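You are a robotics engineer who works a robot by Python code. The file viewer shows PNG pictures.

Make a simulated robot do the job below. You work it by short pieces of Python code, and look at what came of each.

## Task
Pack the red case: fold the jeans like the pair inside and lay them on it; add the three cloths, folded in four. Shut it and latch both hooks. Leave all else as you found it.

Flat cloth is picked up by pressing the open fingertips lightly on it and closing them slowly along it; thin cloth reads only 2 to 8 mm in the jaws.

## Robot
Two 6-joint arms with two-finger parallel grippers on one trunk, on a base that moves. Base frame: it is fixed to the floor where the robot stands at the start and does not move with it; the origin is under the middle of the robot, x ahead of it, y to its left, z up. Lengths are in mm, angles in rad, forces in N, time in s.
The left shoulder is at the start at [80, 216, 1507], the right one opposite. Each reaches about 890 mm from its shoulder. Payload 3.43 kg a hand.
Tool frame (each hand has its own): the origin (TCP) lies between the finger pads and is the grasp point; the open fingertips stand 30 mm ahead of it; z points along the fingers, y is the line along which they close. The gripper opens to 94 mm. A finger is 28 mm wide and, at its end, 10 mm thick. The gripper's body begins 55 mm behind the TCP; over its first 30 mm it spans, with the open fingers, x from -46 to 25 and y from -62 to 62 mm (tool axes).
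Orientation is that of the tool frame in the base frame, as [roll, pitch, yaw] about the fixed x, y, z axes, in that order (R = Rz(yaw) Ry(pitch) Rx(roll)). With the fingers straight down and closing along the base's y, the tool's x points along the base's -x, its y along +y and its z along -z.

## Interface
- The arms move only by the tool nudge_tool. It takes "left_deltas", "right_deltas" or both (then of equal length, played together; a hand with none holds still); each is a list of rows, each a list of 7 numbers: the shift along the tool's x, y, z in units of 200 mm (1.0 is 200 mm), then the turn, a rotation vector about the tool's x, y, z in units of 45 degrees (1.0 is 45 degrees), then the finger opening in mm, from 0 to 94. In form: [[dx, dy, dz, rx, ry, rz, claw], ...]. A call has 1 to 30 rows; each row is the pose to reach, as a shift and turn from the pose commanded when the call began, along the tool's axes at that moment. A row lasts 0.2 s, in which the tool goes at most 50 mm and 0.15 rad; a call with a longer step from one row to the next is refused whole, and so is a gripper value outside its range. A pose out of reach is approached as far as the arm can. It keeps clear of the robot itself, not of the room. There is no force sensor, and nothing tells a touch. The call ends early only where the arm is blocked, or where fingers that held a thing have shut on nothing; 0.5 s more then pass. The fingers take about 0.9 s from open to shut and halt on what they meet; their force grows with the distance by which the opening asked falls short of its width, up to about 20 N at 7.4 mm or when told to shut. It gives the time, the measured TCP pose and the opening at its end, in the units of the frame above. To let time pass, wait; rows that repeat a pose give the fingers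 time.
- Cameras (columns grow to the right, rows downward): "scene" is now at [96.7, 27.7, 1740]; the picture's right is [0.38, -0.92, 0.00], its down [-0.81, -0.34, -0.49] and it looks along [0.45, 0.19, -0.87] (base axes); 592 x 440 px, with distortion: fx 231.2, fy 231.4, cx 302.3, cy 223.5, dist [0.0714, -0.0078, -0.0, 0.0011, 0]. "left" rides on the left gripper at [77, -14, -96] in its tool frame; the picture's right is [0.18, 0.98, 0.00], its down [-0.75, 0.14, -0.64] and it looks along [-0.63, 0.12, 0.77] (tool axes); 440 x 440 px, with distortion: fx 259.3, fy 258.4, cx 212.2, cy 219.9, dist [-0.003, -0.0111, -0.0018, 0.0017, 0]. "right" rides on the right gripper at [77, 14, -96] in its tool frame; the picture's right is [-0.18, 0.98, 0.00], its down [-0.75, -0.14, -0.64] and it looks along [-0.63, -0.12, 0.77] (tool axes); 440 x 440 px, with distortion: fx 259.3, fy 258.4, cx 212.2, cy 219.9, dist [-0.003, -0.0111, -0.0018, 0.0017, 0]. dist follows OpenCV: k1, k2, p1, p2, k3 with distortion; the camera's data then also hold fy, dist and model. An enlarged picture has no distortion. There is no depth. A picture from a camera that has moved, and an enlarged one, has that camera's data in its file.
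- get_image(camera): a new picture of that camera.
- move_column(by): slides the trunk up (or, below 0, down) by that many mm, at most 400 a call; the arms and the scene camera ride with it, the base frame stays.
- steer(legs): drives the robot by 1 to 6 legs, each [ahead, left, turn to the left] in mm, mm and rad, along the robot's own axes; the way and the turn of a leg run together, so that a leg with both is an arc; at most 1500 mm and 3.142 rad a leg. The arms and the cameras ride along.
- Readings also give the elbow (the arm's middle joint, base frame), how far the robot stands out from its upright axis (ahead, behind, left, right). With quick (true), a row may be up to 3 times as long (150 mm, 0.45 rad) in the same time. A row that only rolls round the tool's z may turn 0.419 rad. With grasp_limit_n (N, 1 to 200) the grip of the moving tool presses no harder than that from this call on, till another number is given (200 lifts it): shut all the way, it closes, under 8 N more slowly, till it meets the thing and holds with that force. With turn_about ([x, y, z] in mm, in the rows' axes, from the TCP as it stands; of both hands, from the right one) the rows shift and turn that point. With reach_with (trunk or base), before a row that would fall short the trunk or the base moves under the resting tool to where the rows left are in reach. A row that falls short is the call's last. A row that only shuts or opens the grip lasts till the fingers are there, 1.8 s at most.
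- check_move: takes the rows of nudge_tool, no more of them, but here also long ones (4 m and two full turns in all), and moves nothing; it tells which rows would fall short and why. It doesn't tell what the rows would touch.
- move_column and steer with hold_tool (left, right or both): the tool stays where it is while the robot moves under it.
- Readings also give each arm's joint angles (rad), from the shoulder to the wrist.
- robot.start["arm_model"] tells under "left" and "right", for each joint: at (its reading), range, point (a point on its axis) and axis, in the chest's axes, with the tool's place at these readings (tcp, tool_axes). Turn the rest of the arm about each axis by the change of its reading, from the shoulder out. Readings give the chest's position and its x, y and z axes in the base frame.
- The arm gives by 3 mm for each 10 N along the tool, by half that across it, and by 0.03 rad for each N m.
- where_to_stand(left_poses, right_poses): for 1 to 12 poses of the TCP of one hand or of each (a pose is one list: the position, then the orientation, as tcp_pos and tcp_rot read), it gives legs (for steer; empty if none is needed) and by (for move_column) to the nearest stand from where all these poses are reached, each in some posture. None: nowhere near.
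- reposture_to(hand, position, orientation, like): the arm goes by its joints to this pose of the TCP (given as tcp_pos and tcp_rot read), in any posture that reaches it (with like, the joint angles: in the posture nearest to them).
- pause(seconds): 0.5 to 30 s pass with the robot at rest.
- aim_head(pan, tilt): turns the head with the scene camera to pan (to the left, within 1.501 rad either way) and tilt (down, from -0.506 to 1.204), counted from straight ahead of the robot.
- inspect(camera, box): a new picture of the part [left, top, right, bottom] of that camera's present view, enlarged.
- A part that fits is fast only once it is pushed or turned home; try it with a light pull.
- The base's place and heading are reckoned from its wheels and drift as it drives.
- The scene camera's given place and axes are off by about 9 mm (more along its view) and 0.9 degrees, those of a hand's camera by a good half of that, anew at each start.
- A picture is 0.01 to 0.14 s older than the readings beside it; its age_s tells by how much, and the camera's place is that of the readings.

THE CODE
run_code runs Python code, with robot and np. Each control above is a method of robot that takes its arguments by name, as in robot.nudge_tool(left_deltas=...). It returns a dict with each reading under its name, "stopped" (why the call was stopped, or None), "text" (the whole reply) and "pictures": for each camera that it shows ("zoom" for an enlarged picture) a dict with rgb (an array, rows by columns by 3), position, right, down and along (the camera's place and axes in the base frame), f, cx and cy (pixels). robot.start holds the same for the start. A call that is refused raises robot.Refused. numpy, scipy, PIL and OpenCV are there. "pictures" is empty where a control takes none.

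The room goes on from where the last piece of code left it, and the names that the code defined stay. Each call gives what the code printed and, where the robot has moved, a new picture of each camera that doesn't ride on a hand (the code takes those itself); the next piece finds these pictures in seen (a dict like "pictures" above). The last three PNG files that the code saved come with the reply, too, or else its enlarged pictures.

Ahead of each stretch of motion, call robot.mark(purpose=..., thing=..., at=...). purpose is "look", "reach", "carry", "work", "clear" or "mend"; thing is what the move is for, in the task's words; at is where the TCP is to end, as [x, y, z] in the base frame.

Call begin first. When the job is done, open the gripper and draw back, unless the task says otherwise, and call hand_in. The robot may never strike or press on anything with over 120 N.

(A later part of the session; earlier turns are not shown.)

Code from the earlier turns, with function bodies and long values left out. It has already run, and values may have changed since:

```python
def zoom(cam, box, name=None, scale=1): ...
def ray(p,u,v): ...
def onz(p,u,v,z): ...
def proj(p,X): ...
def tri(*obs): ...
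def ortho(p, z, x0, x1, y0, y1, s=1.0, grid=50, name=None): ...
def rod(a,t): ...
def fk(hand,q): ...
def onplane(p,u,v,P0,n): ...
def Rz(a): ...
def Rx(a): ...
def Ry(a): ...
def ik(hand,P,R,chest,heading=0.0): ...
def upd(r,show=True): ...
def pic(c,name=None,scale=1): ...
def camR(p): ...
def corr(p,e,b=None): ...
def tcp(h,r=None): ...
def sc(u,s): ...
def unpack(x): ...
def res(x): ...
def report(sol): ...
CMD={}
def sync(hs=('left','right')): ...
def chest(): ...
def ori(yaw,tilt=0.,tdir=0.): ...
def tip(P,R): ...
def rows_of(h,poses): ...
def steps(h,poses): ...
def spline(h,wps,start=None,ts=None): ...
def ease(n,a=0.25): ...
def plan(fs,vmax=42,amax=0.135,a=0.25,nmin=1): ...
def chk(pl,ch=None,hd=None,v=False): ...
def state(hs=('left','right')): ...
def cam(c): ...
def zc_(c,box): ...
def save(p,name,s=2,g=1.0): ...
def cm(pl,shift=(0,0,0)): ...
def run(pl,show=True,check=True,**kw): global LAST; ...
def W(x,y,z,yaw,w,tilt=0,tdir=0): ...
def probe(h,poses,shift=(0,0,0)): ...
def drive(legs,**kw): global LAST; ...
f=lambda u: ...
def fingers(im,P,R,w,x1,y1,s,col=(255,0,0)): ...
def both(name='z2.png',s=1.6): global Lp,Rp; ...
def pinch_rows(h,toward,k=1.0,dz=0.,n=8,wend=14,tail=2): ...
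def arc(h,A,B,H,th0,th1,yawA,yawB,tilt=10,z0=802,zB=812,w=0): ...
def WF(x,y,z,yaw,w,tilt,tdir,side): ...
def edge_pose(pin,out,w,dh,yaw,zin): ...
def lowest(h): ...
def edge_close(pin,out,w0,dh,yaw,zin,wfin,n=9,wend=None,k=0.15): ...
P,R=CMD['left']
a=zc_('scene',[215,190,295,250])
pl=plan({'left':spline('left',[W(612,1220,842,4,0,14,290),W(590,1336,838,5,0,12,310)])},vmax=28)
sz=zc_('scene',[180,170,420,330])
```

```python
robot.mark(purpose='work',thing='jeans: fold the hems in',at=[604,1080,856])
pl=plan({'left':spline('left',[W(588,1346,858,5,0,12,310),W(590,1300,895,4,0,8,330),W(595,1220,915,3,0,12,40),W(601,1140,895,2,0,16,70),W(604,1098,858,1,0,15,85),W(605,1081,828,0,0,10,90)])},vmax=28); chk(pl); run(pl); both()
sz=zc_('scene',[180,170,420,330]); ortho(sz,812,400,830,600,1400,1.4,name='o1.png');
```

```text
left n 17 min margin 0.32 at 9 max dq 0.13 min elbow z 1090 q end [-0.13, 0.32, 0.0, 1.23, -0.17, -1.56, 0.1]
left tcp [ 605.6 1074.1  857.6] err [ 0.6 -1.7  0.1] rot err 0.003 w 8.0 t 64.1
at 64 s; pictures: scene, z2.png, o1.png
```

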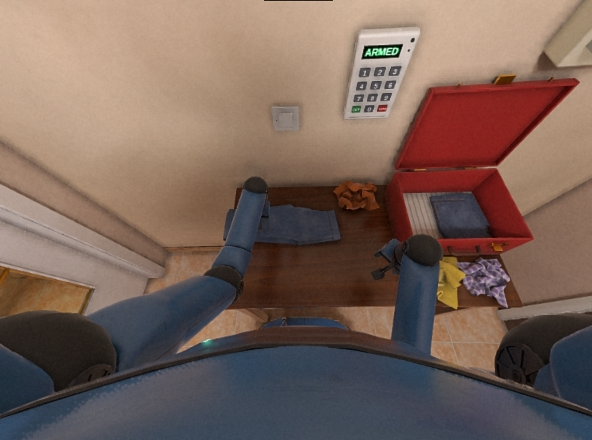

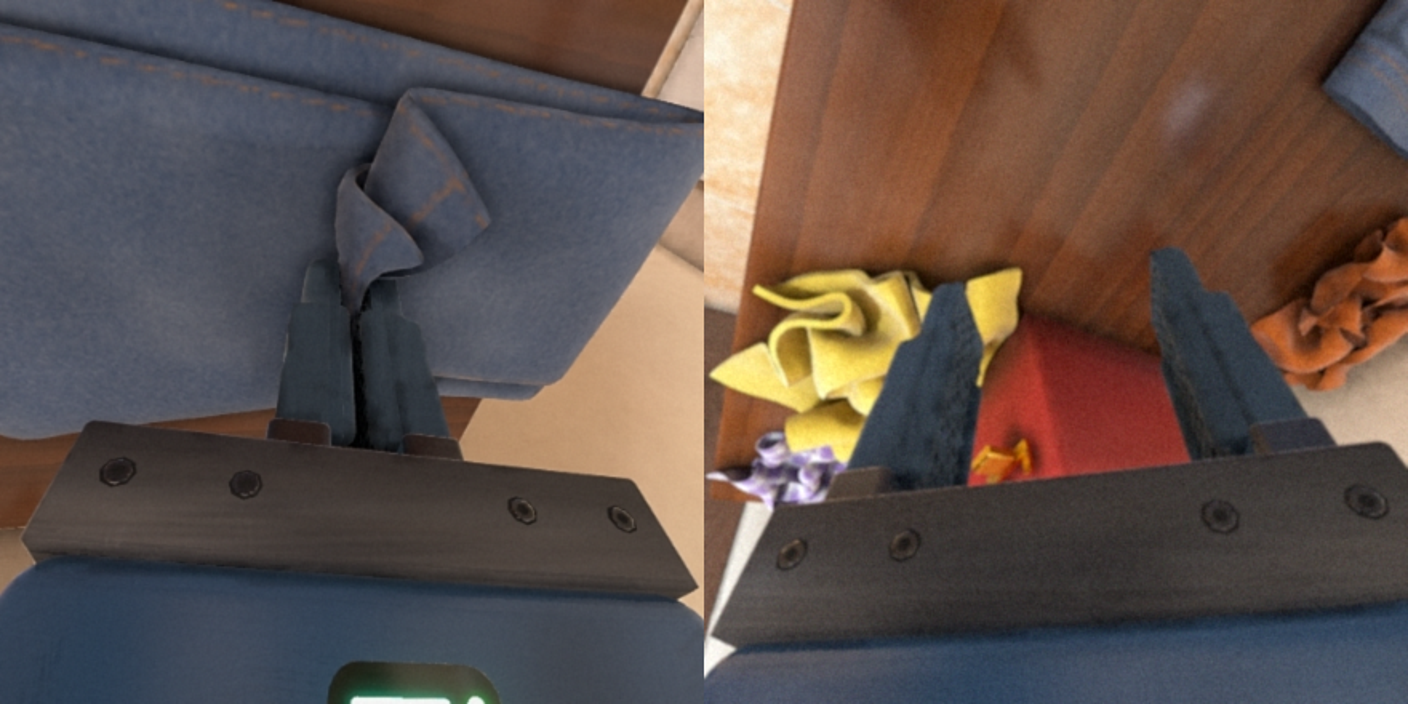

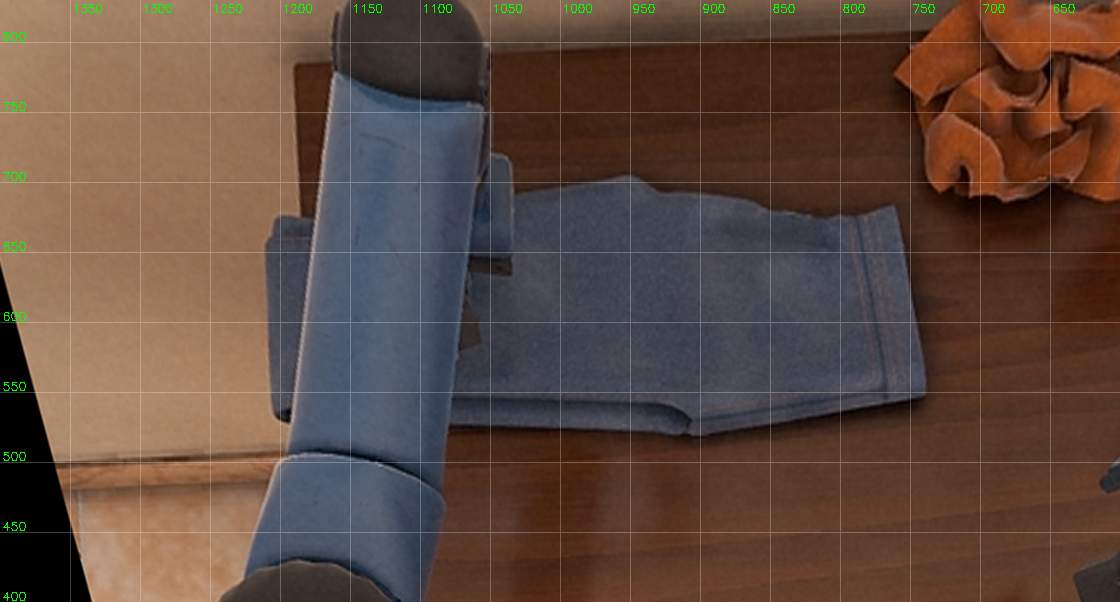

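```python
LF=[0,1,0]
robot.mark(purpose='work',thing='jeans: brush the hems flat',at=[604,1020,865])
P,R=CMD['left']
pl={'left':[(P,R,22.),(P,R,40.)]}
a=plan({'left':spline('left',[WF(602,1112,828,0,62,6,270,LF),WF(600,1085,826,0,70,18,270,LF),WF(600,1030,822,0,70,22,270,LF)],start=(P,R,40.))},vmax=16)
pl['left']+=a['left']; chk(pl); run(pl); both()
sz=zc_('scene',[180,170,420,330]); ortho(sz,812,400,830,600,1400,1.4,name='o1.png');
```

```text
left n 17 min margin 0.42 at 9 max dq 0.05 min elbow z 1101 q end [-0.03, 0.29, 0.0, 1.24, 0.38, -1.54, -0.01]
left tcp [ 600.7 1006.9  863.3] err [ 0.7 -1.9  0.4] rot err 0.008 w 69.9 t 68.4
at 68 s; pictures: scene, z2.png, o1.png
```

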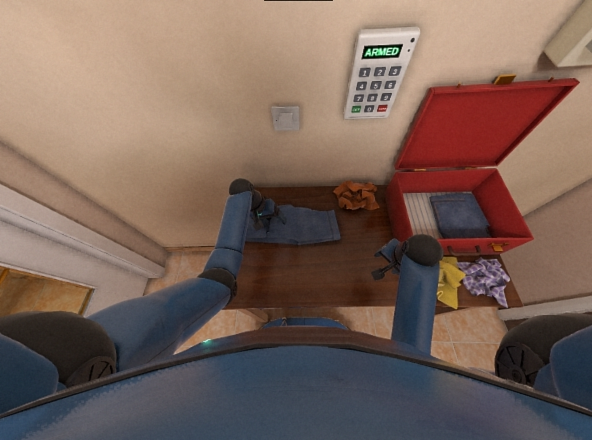

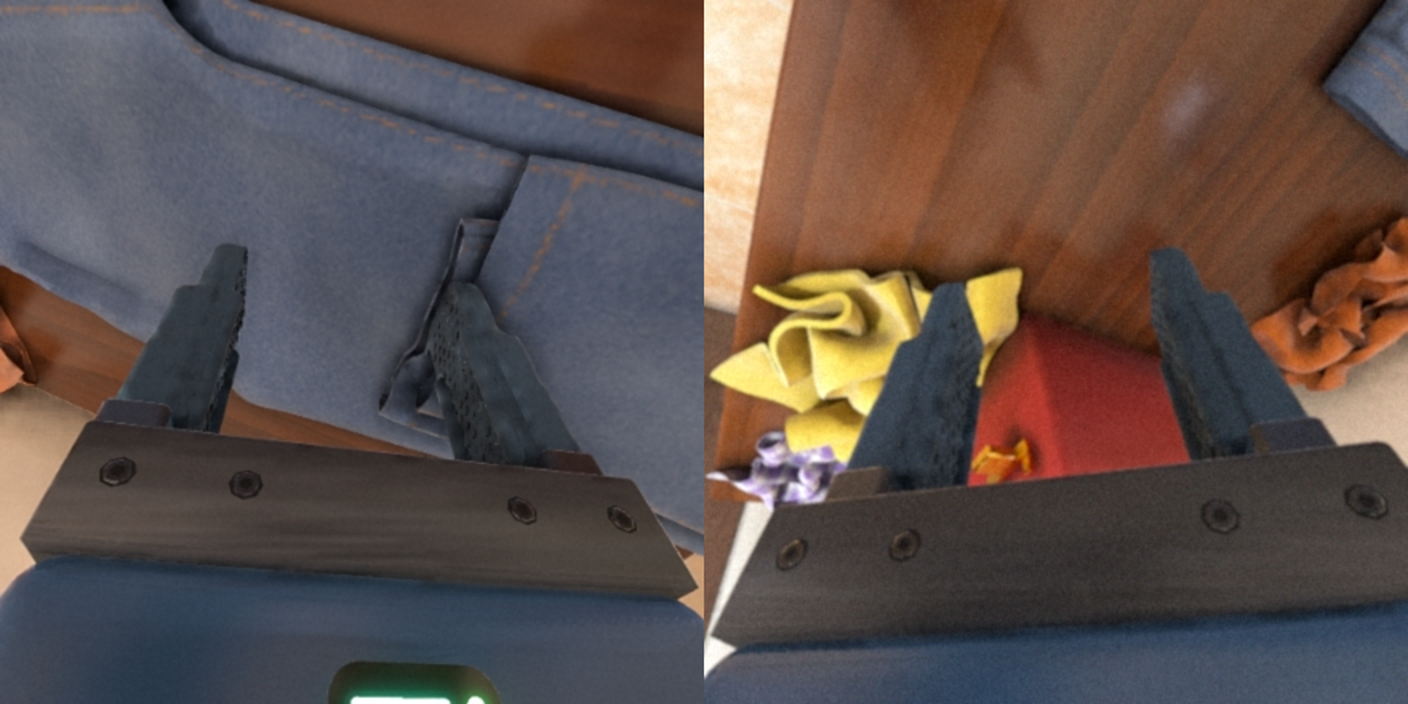

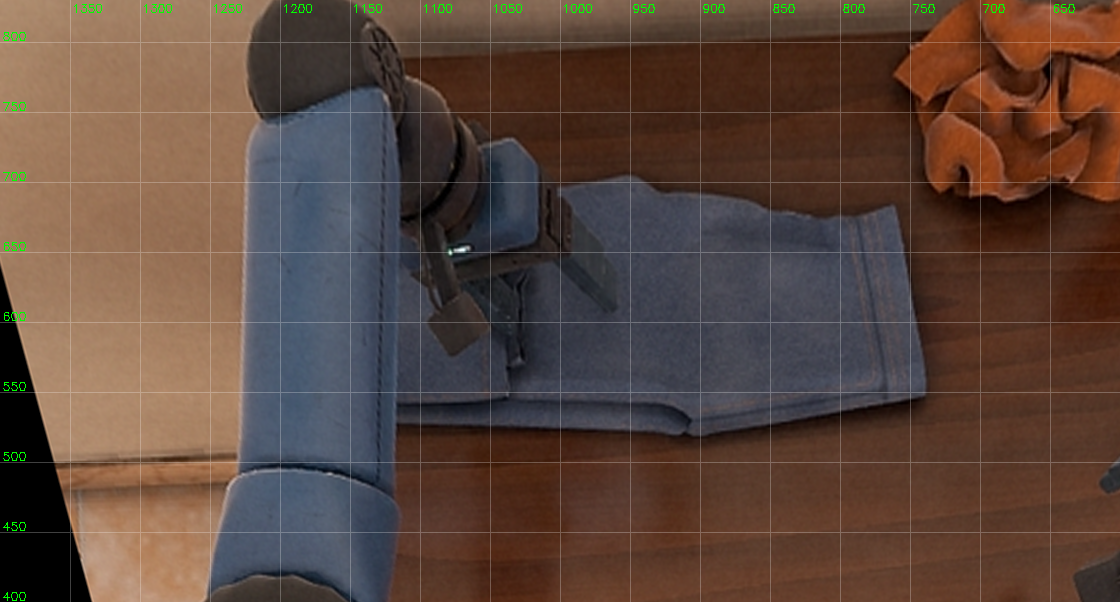

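```python
robot.mark(purpose='reach',thing='jeans: waistband',at=[612,775,865])
pl=plan({'left':spline('left',[WF(601,1000,817,0,70,22,270,LF),W(603,915,865,3,66,14,300),W(606,815,935,8,62,12,0)])},vmax=32); chk(pl); run(pl)
def column(by,**kw):
    r=upd(robot.move_column(by=by,**kw)); sync()
    odd={k:v for k,v in r.items() if k not in robot.start and 'joints allow' not in k}
    if odd: print('NOTE',odd)
column(-90)
both()
sz=zc_('scene',[180,160,420,330]); ortho(sz,812,400,830,600,1400,1.4,name='o1.png');
```

```text
left n 10 min margin 0.36 at 9 max dq 0.12 min elbow z 1097 q end [-0.61, 0.41, 0.0, 1.41, -0.11, -1.65, 0.7]
left tcp [600.4 812.7 964.3] err [ 0.6 -2.3 -0. ] rot err 0.002 w 63.8 t 70.7
t 72.3 stopped: None
  left [600.6, 812.6, 875.3] [-3.11, 0.208, -3.002] w 63.8 q [-0.613, 0.417, 0.0, 1.414, -0.115, -1.651, 0.703]
  right [413.7, 617.9, 875.2] [2.991, 0.148, 2.346] w 60.4 q [0.206, -0.351, 0.0, 2.299, 0.038, -1.738, 0.618]
  base [71.8, 867.0, 0.03] chest [69.5, 869.7, 1346.8]
at 72 s; pictures: scene, z2.png, o1.png
```

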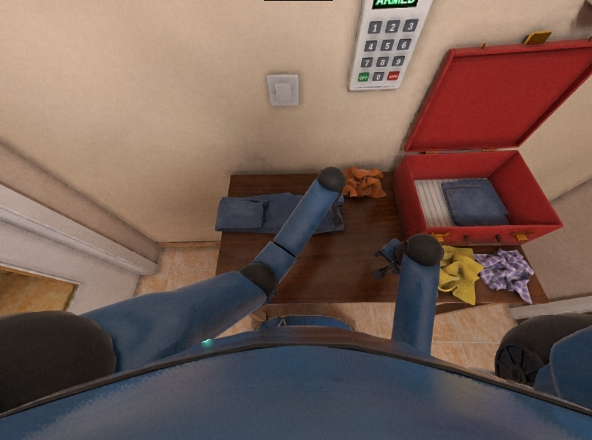

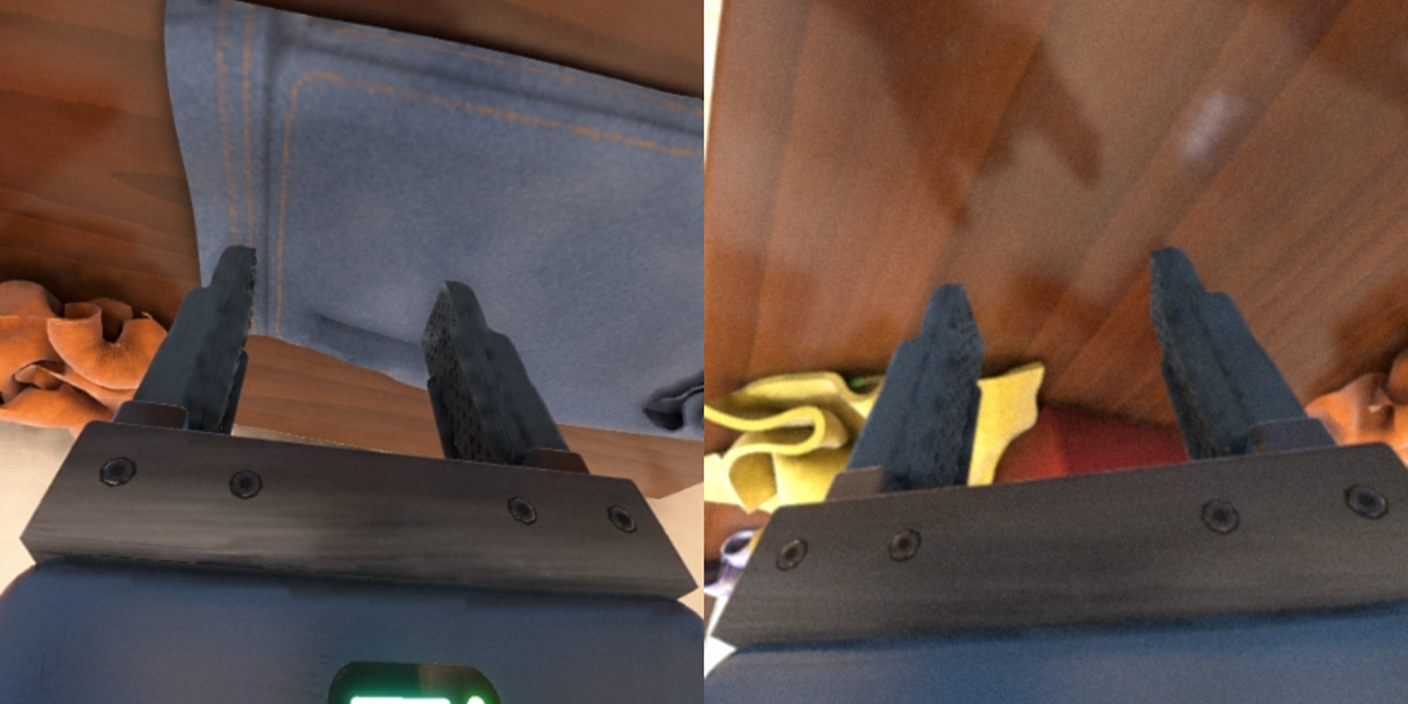

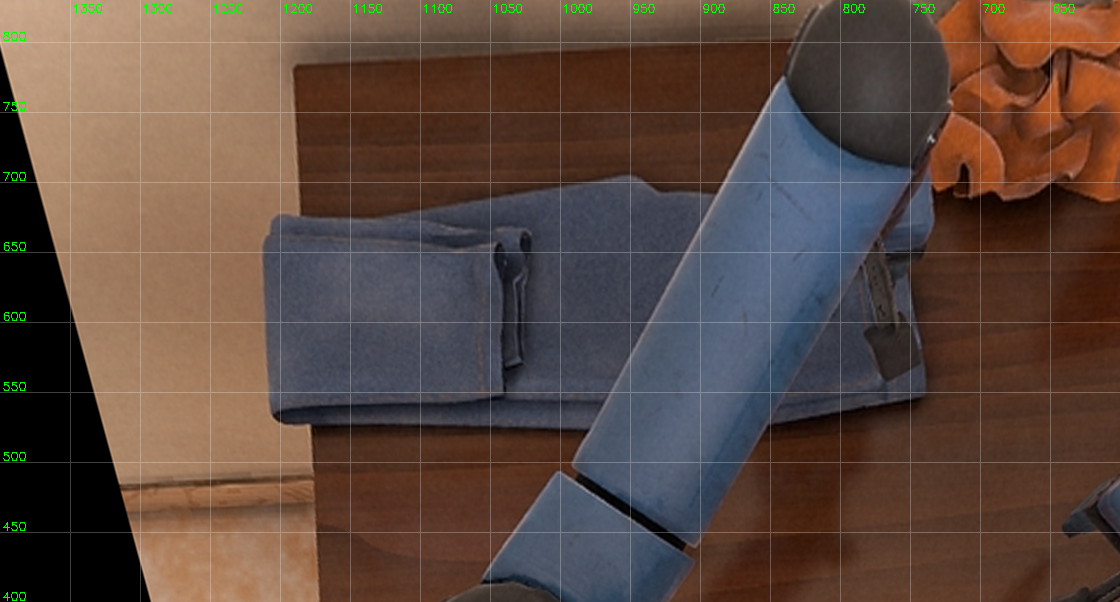

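```python
print([onz(Lp,u/1.6,v/1.6,808) for u,v in[(166,20),(180,150),(200,280)]])
robot.mark(purpose='reach',thing='jeans: waistband',at=[608,767,830])
a=edge_pose([604,800],279,64,5.5,9,826); b=edge_pose([604,800],279,64,5.5,9,802.5)
pl=plan({'left':spline('left',[a,b])},vmax=16); chk(pl); run(pl); print(lowest('left')); both('z1.png')
```

```text
[array([556.8, 738.5, 808. ]), array([595. , 743.7, 808. ]), array([656.6, 754.5, 808. ])]
left n 8 min margin 0.34 at 1 max dq 0.11 min elbow z 1035 q end [-0.65, 0.7, 0.0, 0.79, -0.05, -1.55, 0.78]
left tcp [609.  766.8 833.2] err [-0.3  0.5  3.2] rot err 0.004 w 63.5 t 74.3
[805.7, 800.1]
at 74 s; pictures: scene, z1.png
```

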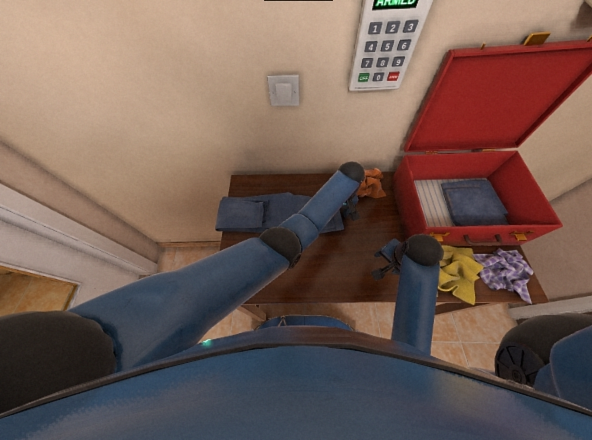

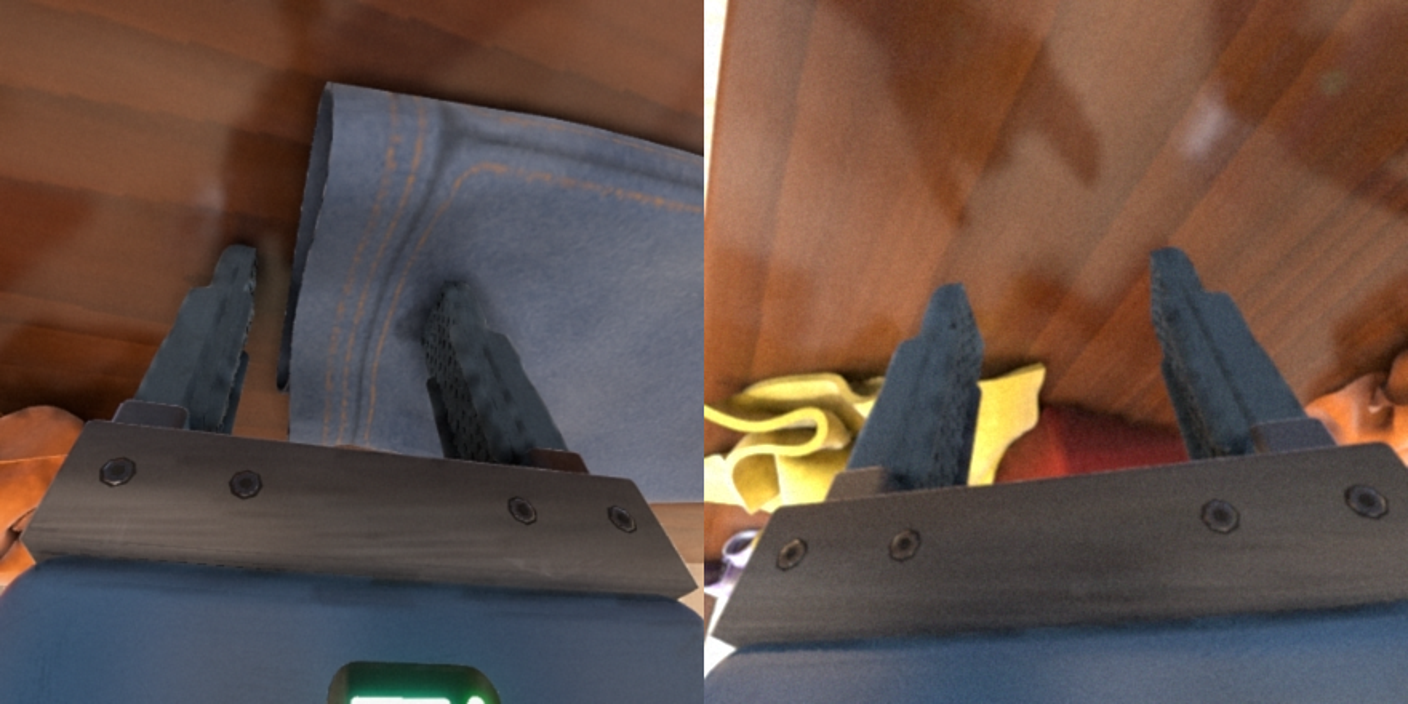

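```python
robot.mark(purpose='work',thing='jeans: pinch the waistband',at=[607,785,830])
pl={'left':edge_close([604,800],279,64,7,9,802.5,14)}
chk(pl); run(pl); print(lowest('left'))
robot.mark(purpose='work',thing='jeans: fold the waist over',at=[603,1165,870])
pl=plan({'left':spline('left',[W(604,800,860,9,0,12,50)])},vmax=18); run(pl); both()
```

```text
left n 11 min margin 0.44 at 5 max dq 0.06 min elbow z 1102 q end [-0.67, 0.79, 0.0, 0.61, -0.16, -1.57, 0.81]
left tcp [607.3 780.  833.4] err [ 0.6 -2.7  4.1] rot err 0.009 w 14.8 t 77.5
[805.9, 800.2]
left tcp [599.5 795.9 888.5] err [-0.5  0.7 -0.8] rot err 0.006 w 14.1 t 79.0
at 79 s; pictures: scene, z2.png
```

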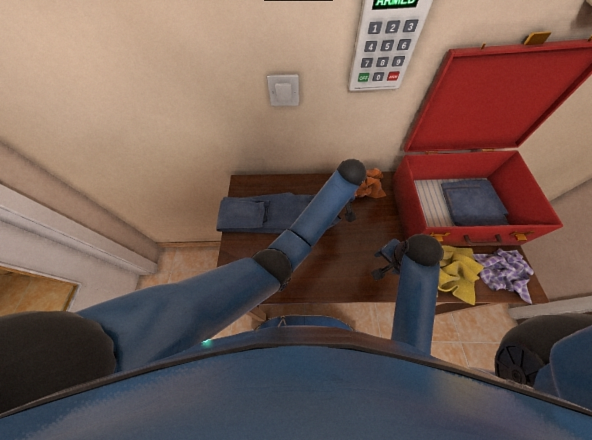

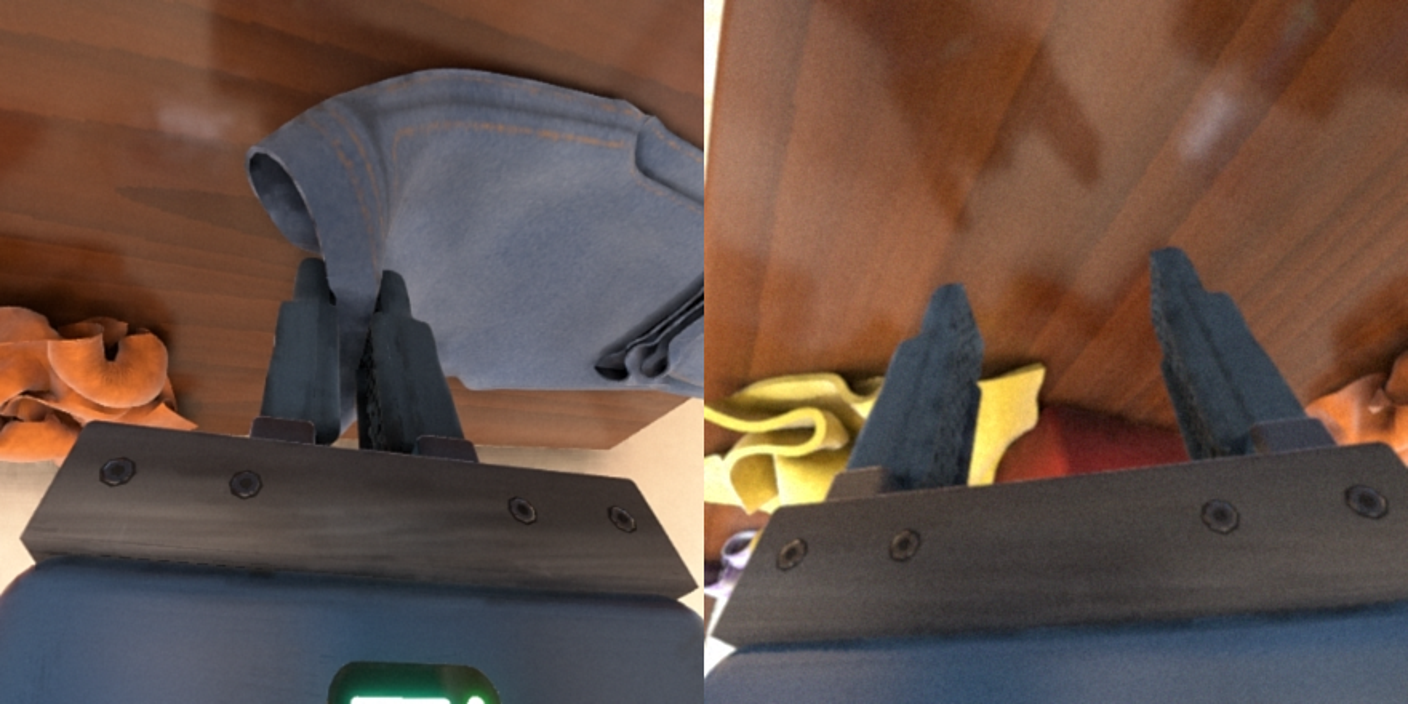

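```python
pl=plan({'left':spline('left',[W(600,860,915,7,0,15,40),W(594,975,948,3,0,22,10),W(588,1085,915,0,0,20,355),W(584,1140,872,-2,0,12,320),W(583,1160,843,-2,0,10,280)])},vmax=30); chk(pl); run(pl); both()
sz=zc_('scene',[180,160,420,330]); ortho(sz,822,400,830,600,1400,1.4,name='o1.png');
```

```text
left n 19 min margin 0.06 at 5 max dq 0.12 min elbow z 992 q end [0.23, 0.28, 0.0, 1.62, 0.18, -1.9, -0.23]
left tcp [ 580.4 1165.5  873. ] err [-1.7  0.4  0.5] rot err 0.009 w 14.1 t 83.2
at 83 s; pictures: scene, z2.png, o1.png
```

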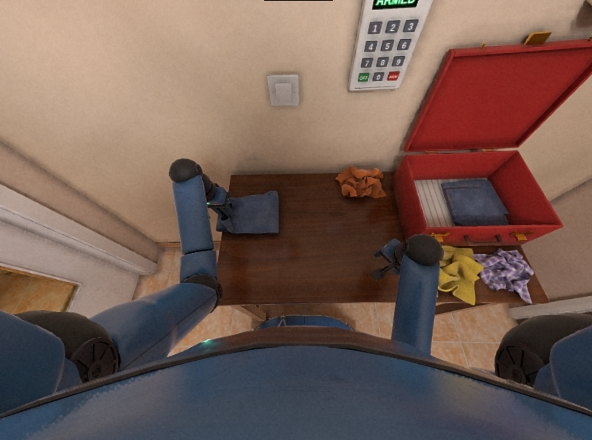

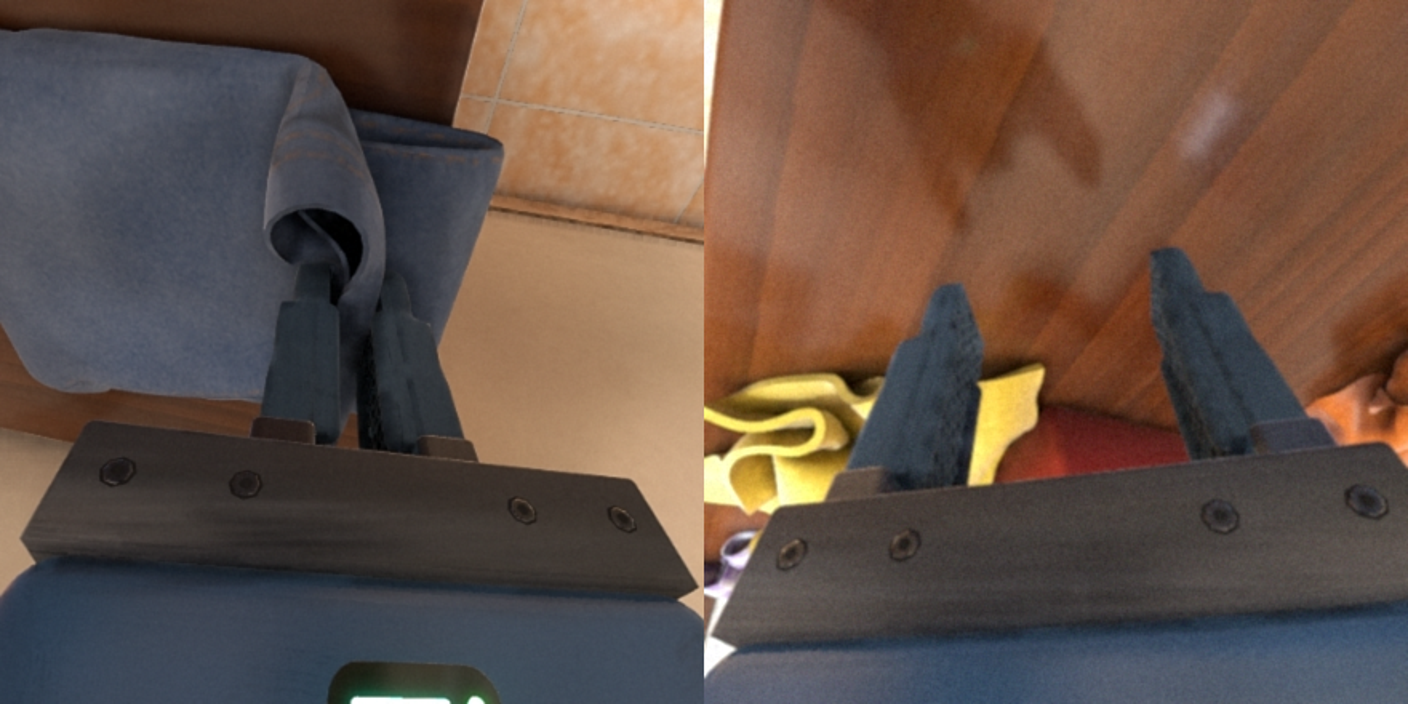

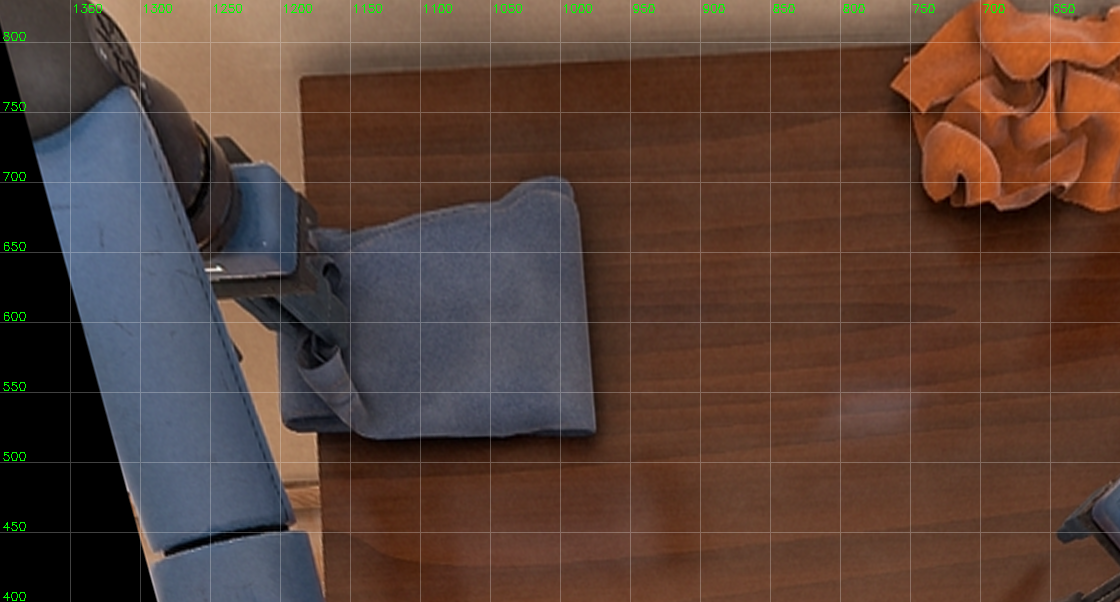

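```python
RT=[0,-1,0]
robot.mark(purpose='work',thing='jeans: brush the waistband flat',at=[580,1240,875])
P,R=CMD['left']
pl={'left':[(P,R,28.),(P,R,44.)]}
a=plan({'left':spline('left',[WF(579,1125,840,-2,66,6,90,RT),WF(578,1160,838,-2,70,18,90,RT),WF(578,1222,836,-2,70,20,90,RT),WF(578,1250,850,0,70,15,90,RT)],start=(P,R,44.))},vmax=18)
pl['left']+=a['left']; chk(pl); run(pl); both()
sz=zc_('scene',[180,160,420,330]); ortho(sz,825,400,830,600,1400,1.4,name='o1.png');
```

```text
left n 20 min margin 0.1 at 0 max dq 0.06 min elbow z 1005 q end [0.27, 0.31, 0.0, 1.61, -0.26, -1.83, -0.38]
left tcp [ 576.  1276.3  888.8] err [-2.   0.3  0.8] rot err 0.008 w 69.5 t 88.0
at 88 s; pictures: scene, z2.png, o1.png
```

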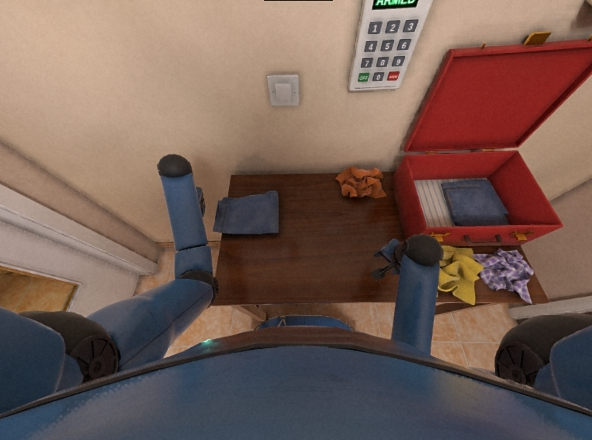

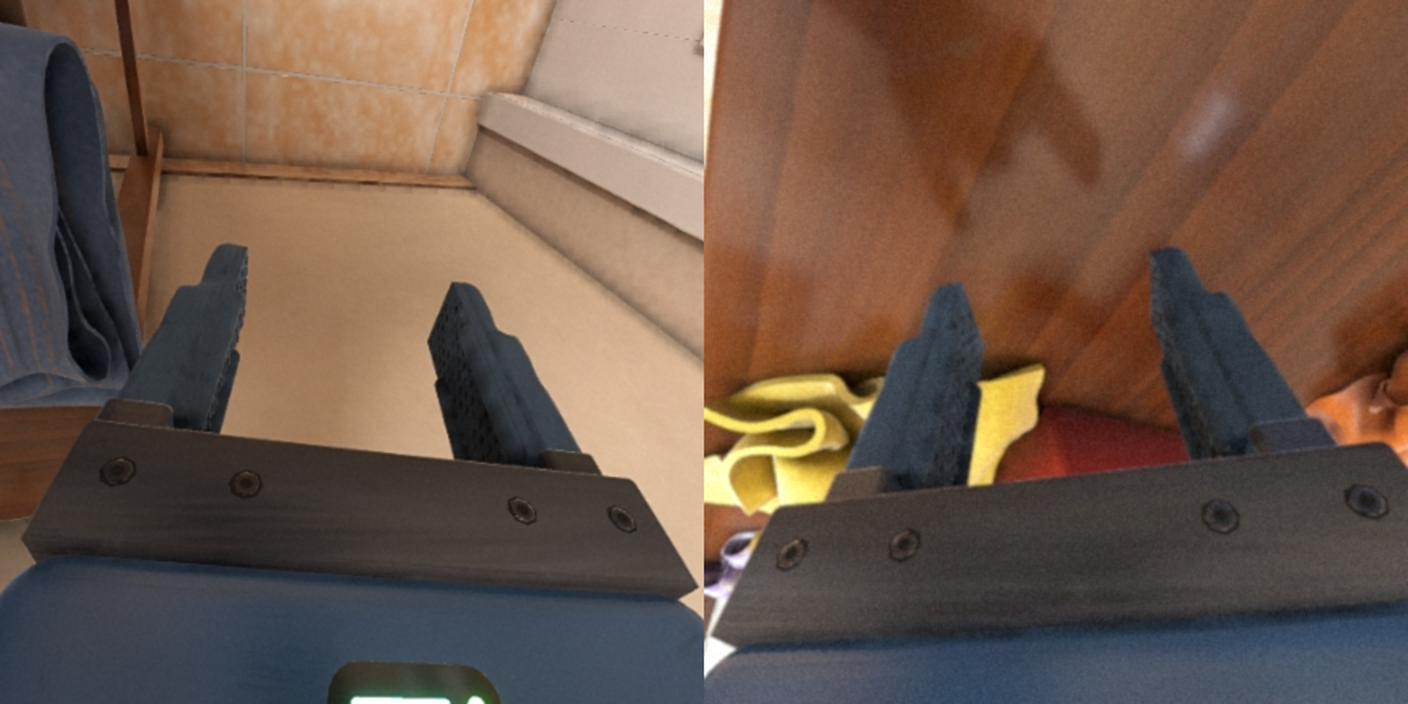

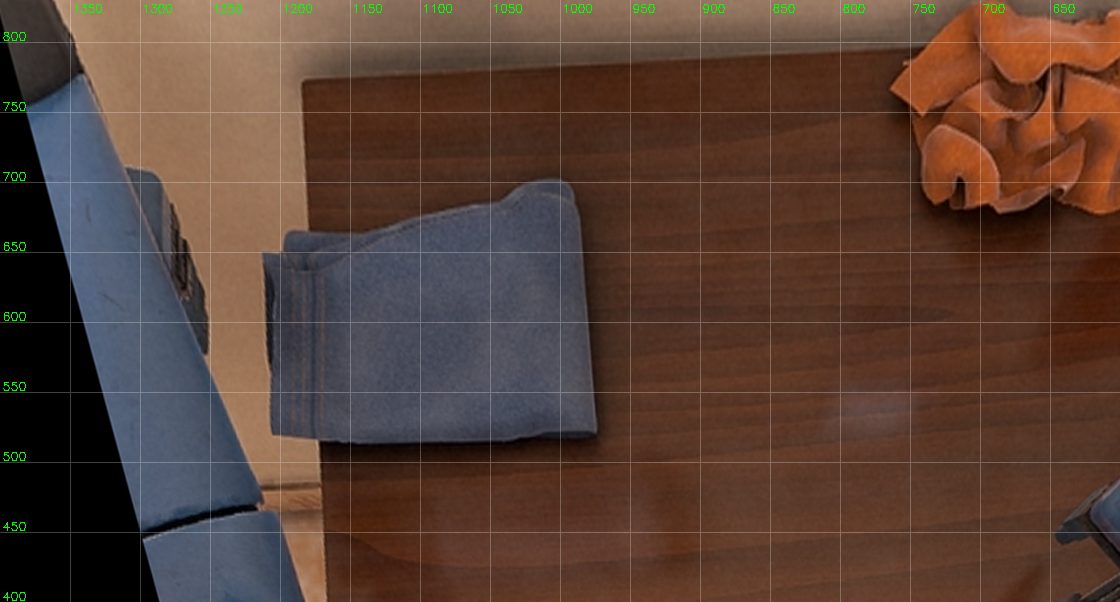

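```python
robot.mark(purpose='reach',thing='folded jeans',at=[590,1228,835])
DN=[0,0,-1]
pl=plan({'left':spline('left',[W(585,1275,850,2,76,25,273),WF(589,1228,786,3,76,57,273,DN)])},vmax=30); chk(pl); run(pl); both()
a=zc_('scene',[190,170,290,250]); save(a,'z1.png',1.6,0.7)
```

```text
left n 12 min margin 0.06 at 5 max dq 0.15 min elbow z 1014 q end [0.6, 0.66, 0.0, 0.59, 0.82, -1.83, -0.6]
left tcp [ 586.6 1233.   835.6] err [-2.2  0.5  1.4] rot err 0.007 w 76.4 t 90.9
at 91 s; pictures: scene, z2.png, z1.png
```

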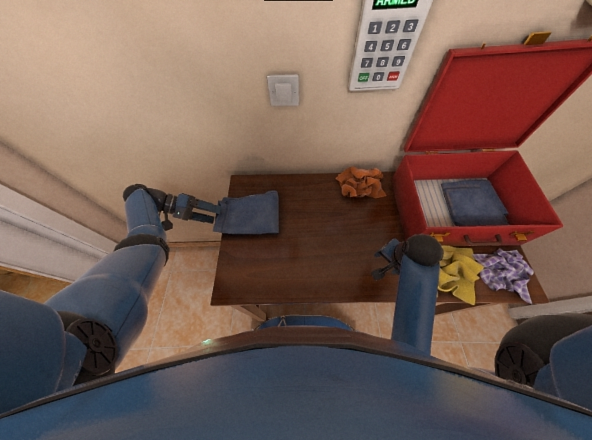

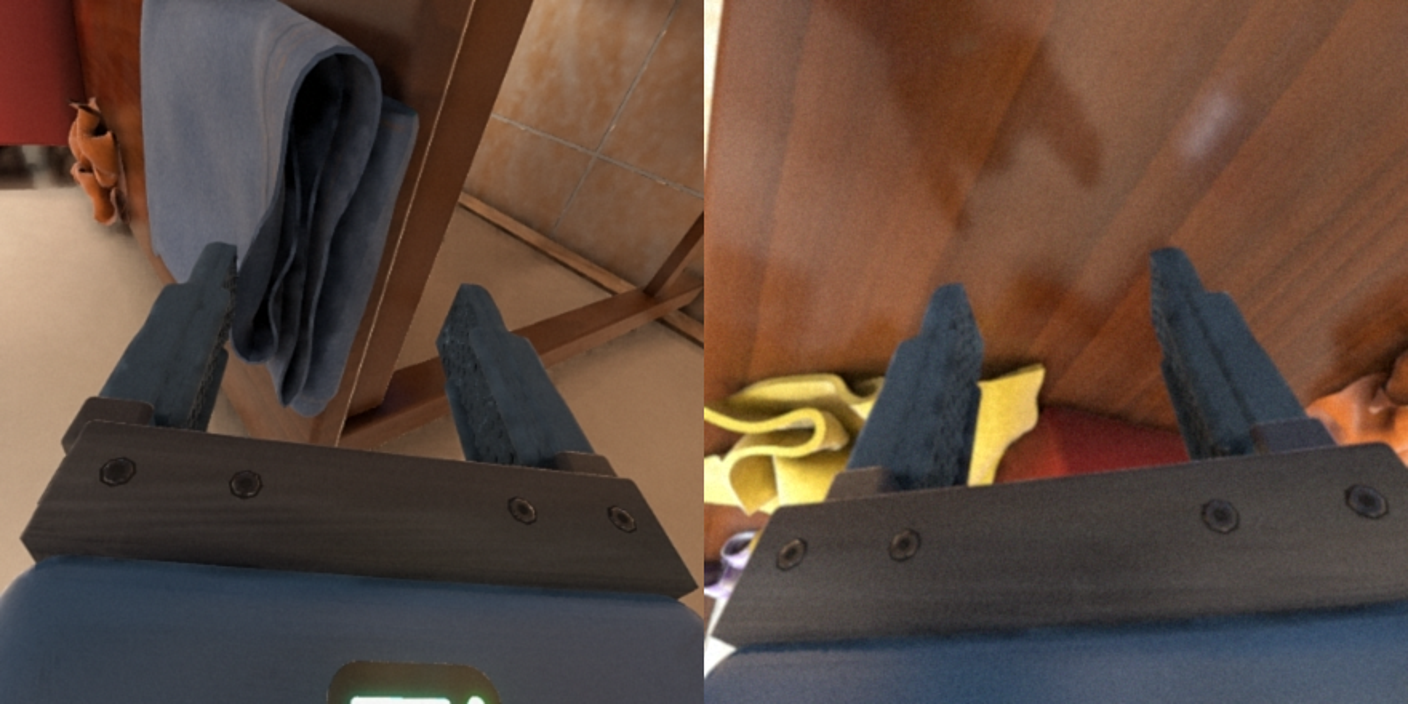

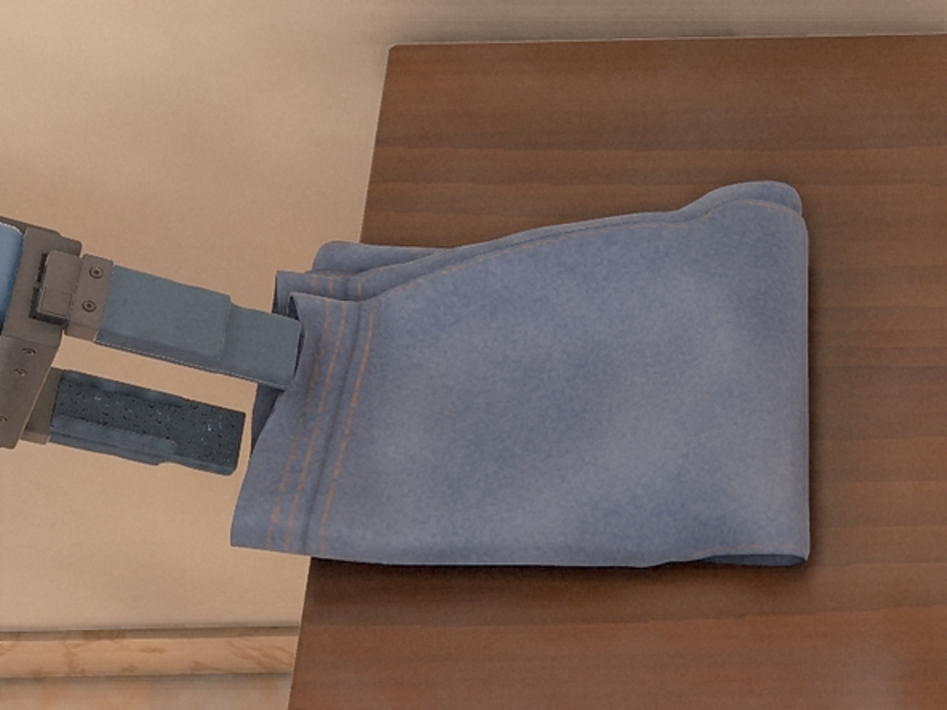

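```python
print([onz(Lp,u/1.6,v/1.6,797.5) for u,v in[(472,10),(425,170),(372,340),(340,440)]])
sz=a; print([onz(sz,u/1.6,v/1.6,797.5) for u,v in[(390,50),(365,235),(310,565),(290,700)]])
pl=plan({'left':spline('left',[WF(589,1234,792,3,94,57,273,DN),WF(591,1206,786,3,94,57,273,DN),WF(592,1192,787,3,94,57,273,DN)])},vmax=12,nmin=6); chk(pl); run(pl); both()
a=zc_('scene',[190,170,290,250]); save(a,'z1.png',1.6,0.7)
```

```text
[array([ 504.3, 1201.8,  797.5]), array([ 544.5, 1205. ,  797.5]), array([ 614.4, 1208.9,  797.5]), array([ 683.8, 1212.2,  797.5])]
[array([ 791.1, 1195.5,  797.5]), array([ 686.7, 1188.8,  797.5]), array([ 523.8, 1182.7,  797.5]), array([ 464.5, 1179.4,  797.5])]
left n 7 min margin 0.13 at 1 max dq 0.06 min elbow z 1053 q end [0.53, 0.53, 0.0, 0.84, 0.87, -1.87, -0.46]
left tcp [ 590.  1192.3  842.7] err [-2.   0.7 -0.1] rot err 0.007 w 93.9 t 92.8
at 93 s; pictures: scene, z2.png, z1.png
```

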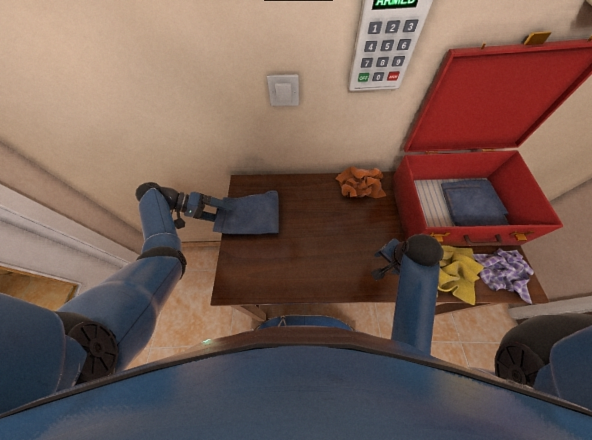

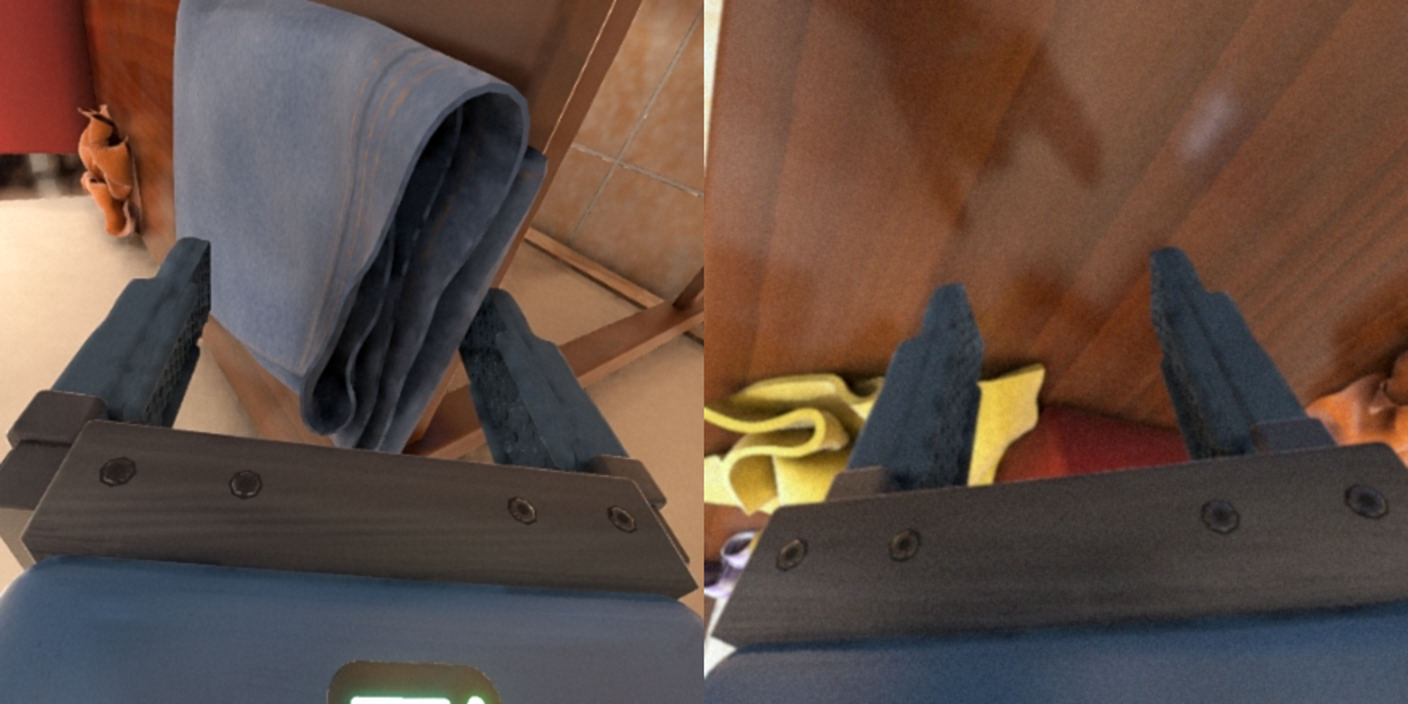

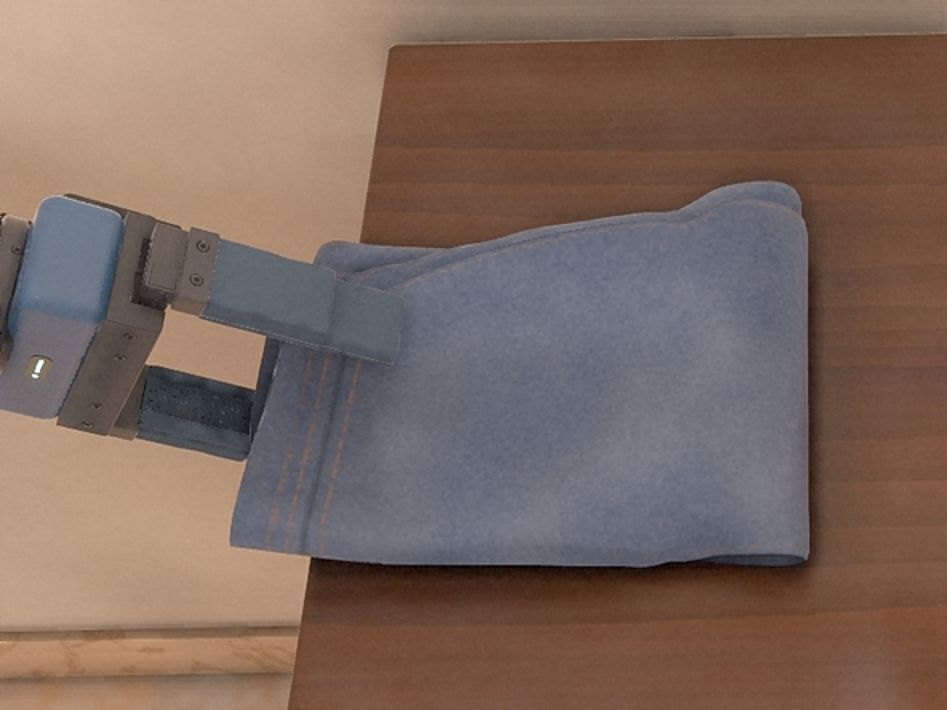

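```python
robot.mark(purpose='reach',thing='folded jeans',at=[592,1185,835])
pl=plan({'left':spline('left',[WF(592,1191,803,3,90,59,273,DN),WF(592,1185,811,3,82,60,273,DN),WF(593,1168,811,3,72,61,273,DN)])},vmax=8,nmin=6)
pl['left']+=[WF(593,1168,811,3,w,61,273,DN) for w in(60,48,36,26)]
P,R,_=WF(593,1168,811,3,20,61,273,DN); pl['left']+=[(P,R,0.),(P,R,0.)]
chk(pl); run(pl); both()
a=zc_('scene',[190,170,290,250]); save(a,'z1.png',1.6,0.7)
```

```text
left n 12 min margin 0.09 at 2 max dq 0.05 min elbow z 1049 q end [0.54, 0.58, 0.0, 0.69, 0.91, -1.84, -0.53]
left tcp [ 590.3 1190.   834.4] err [-1.6  0.6  0.1] rot err 0.004 w 18.6 t 96.2
at 96 s; pictures: scene, z2.png, z1.png
```

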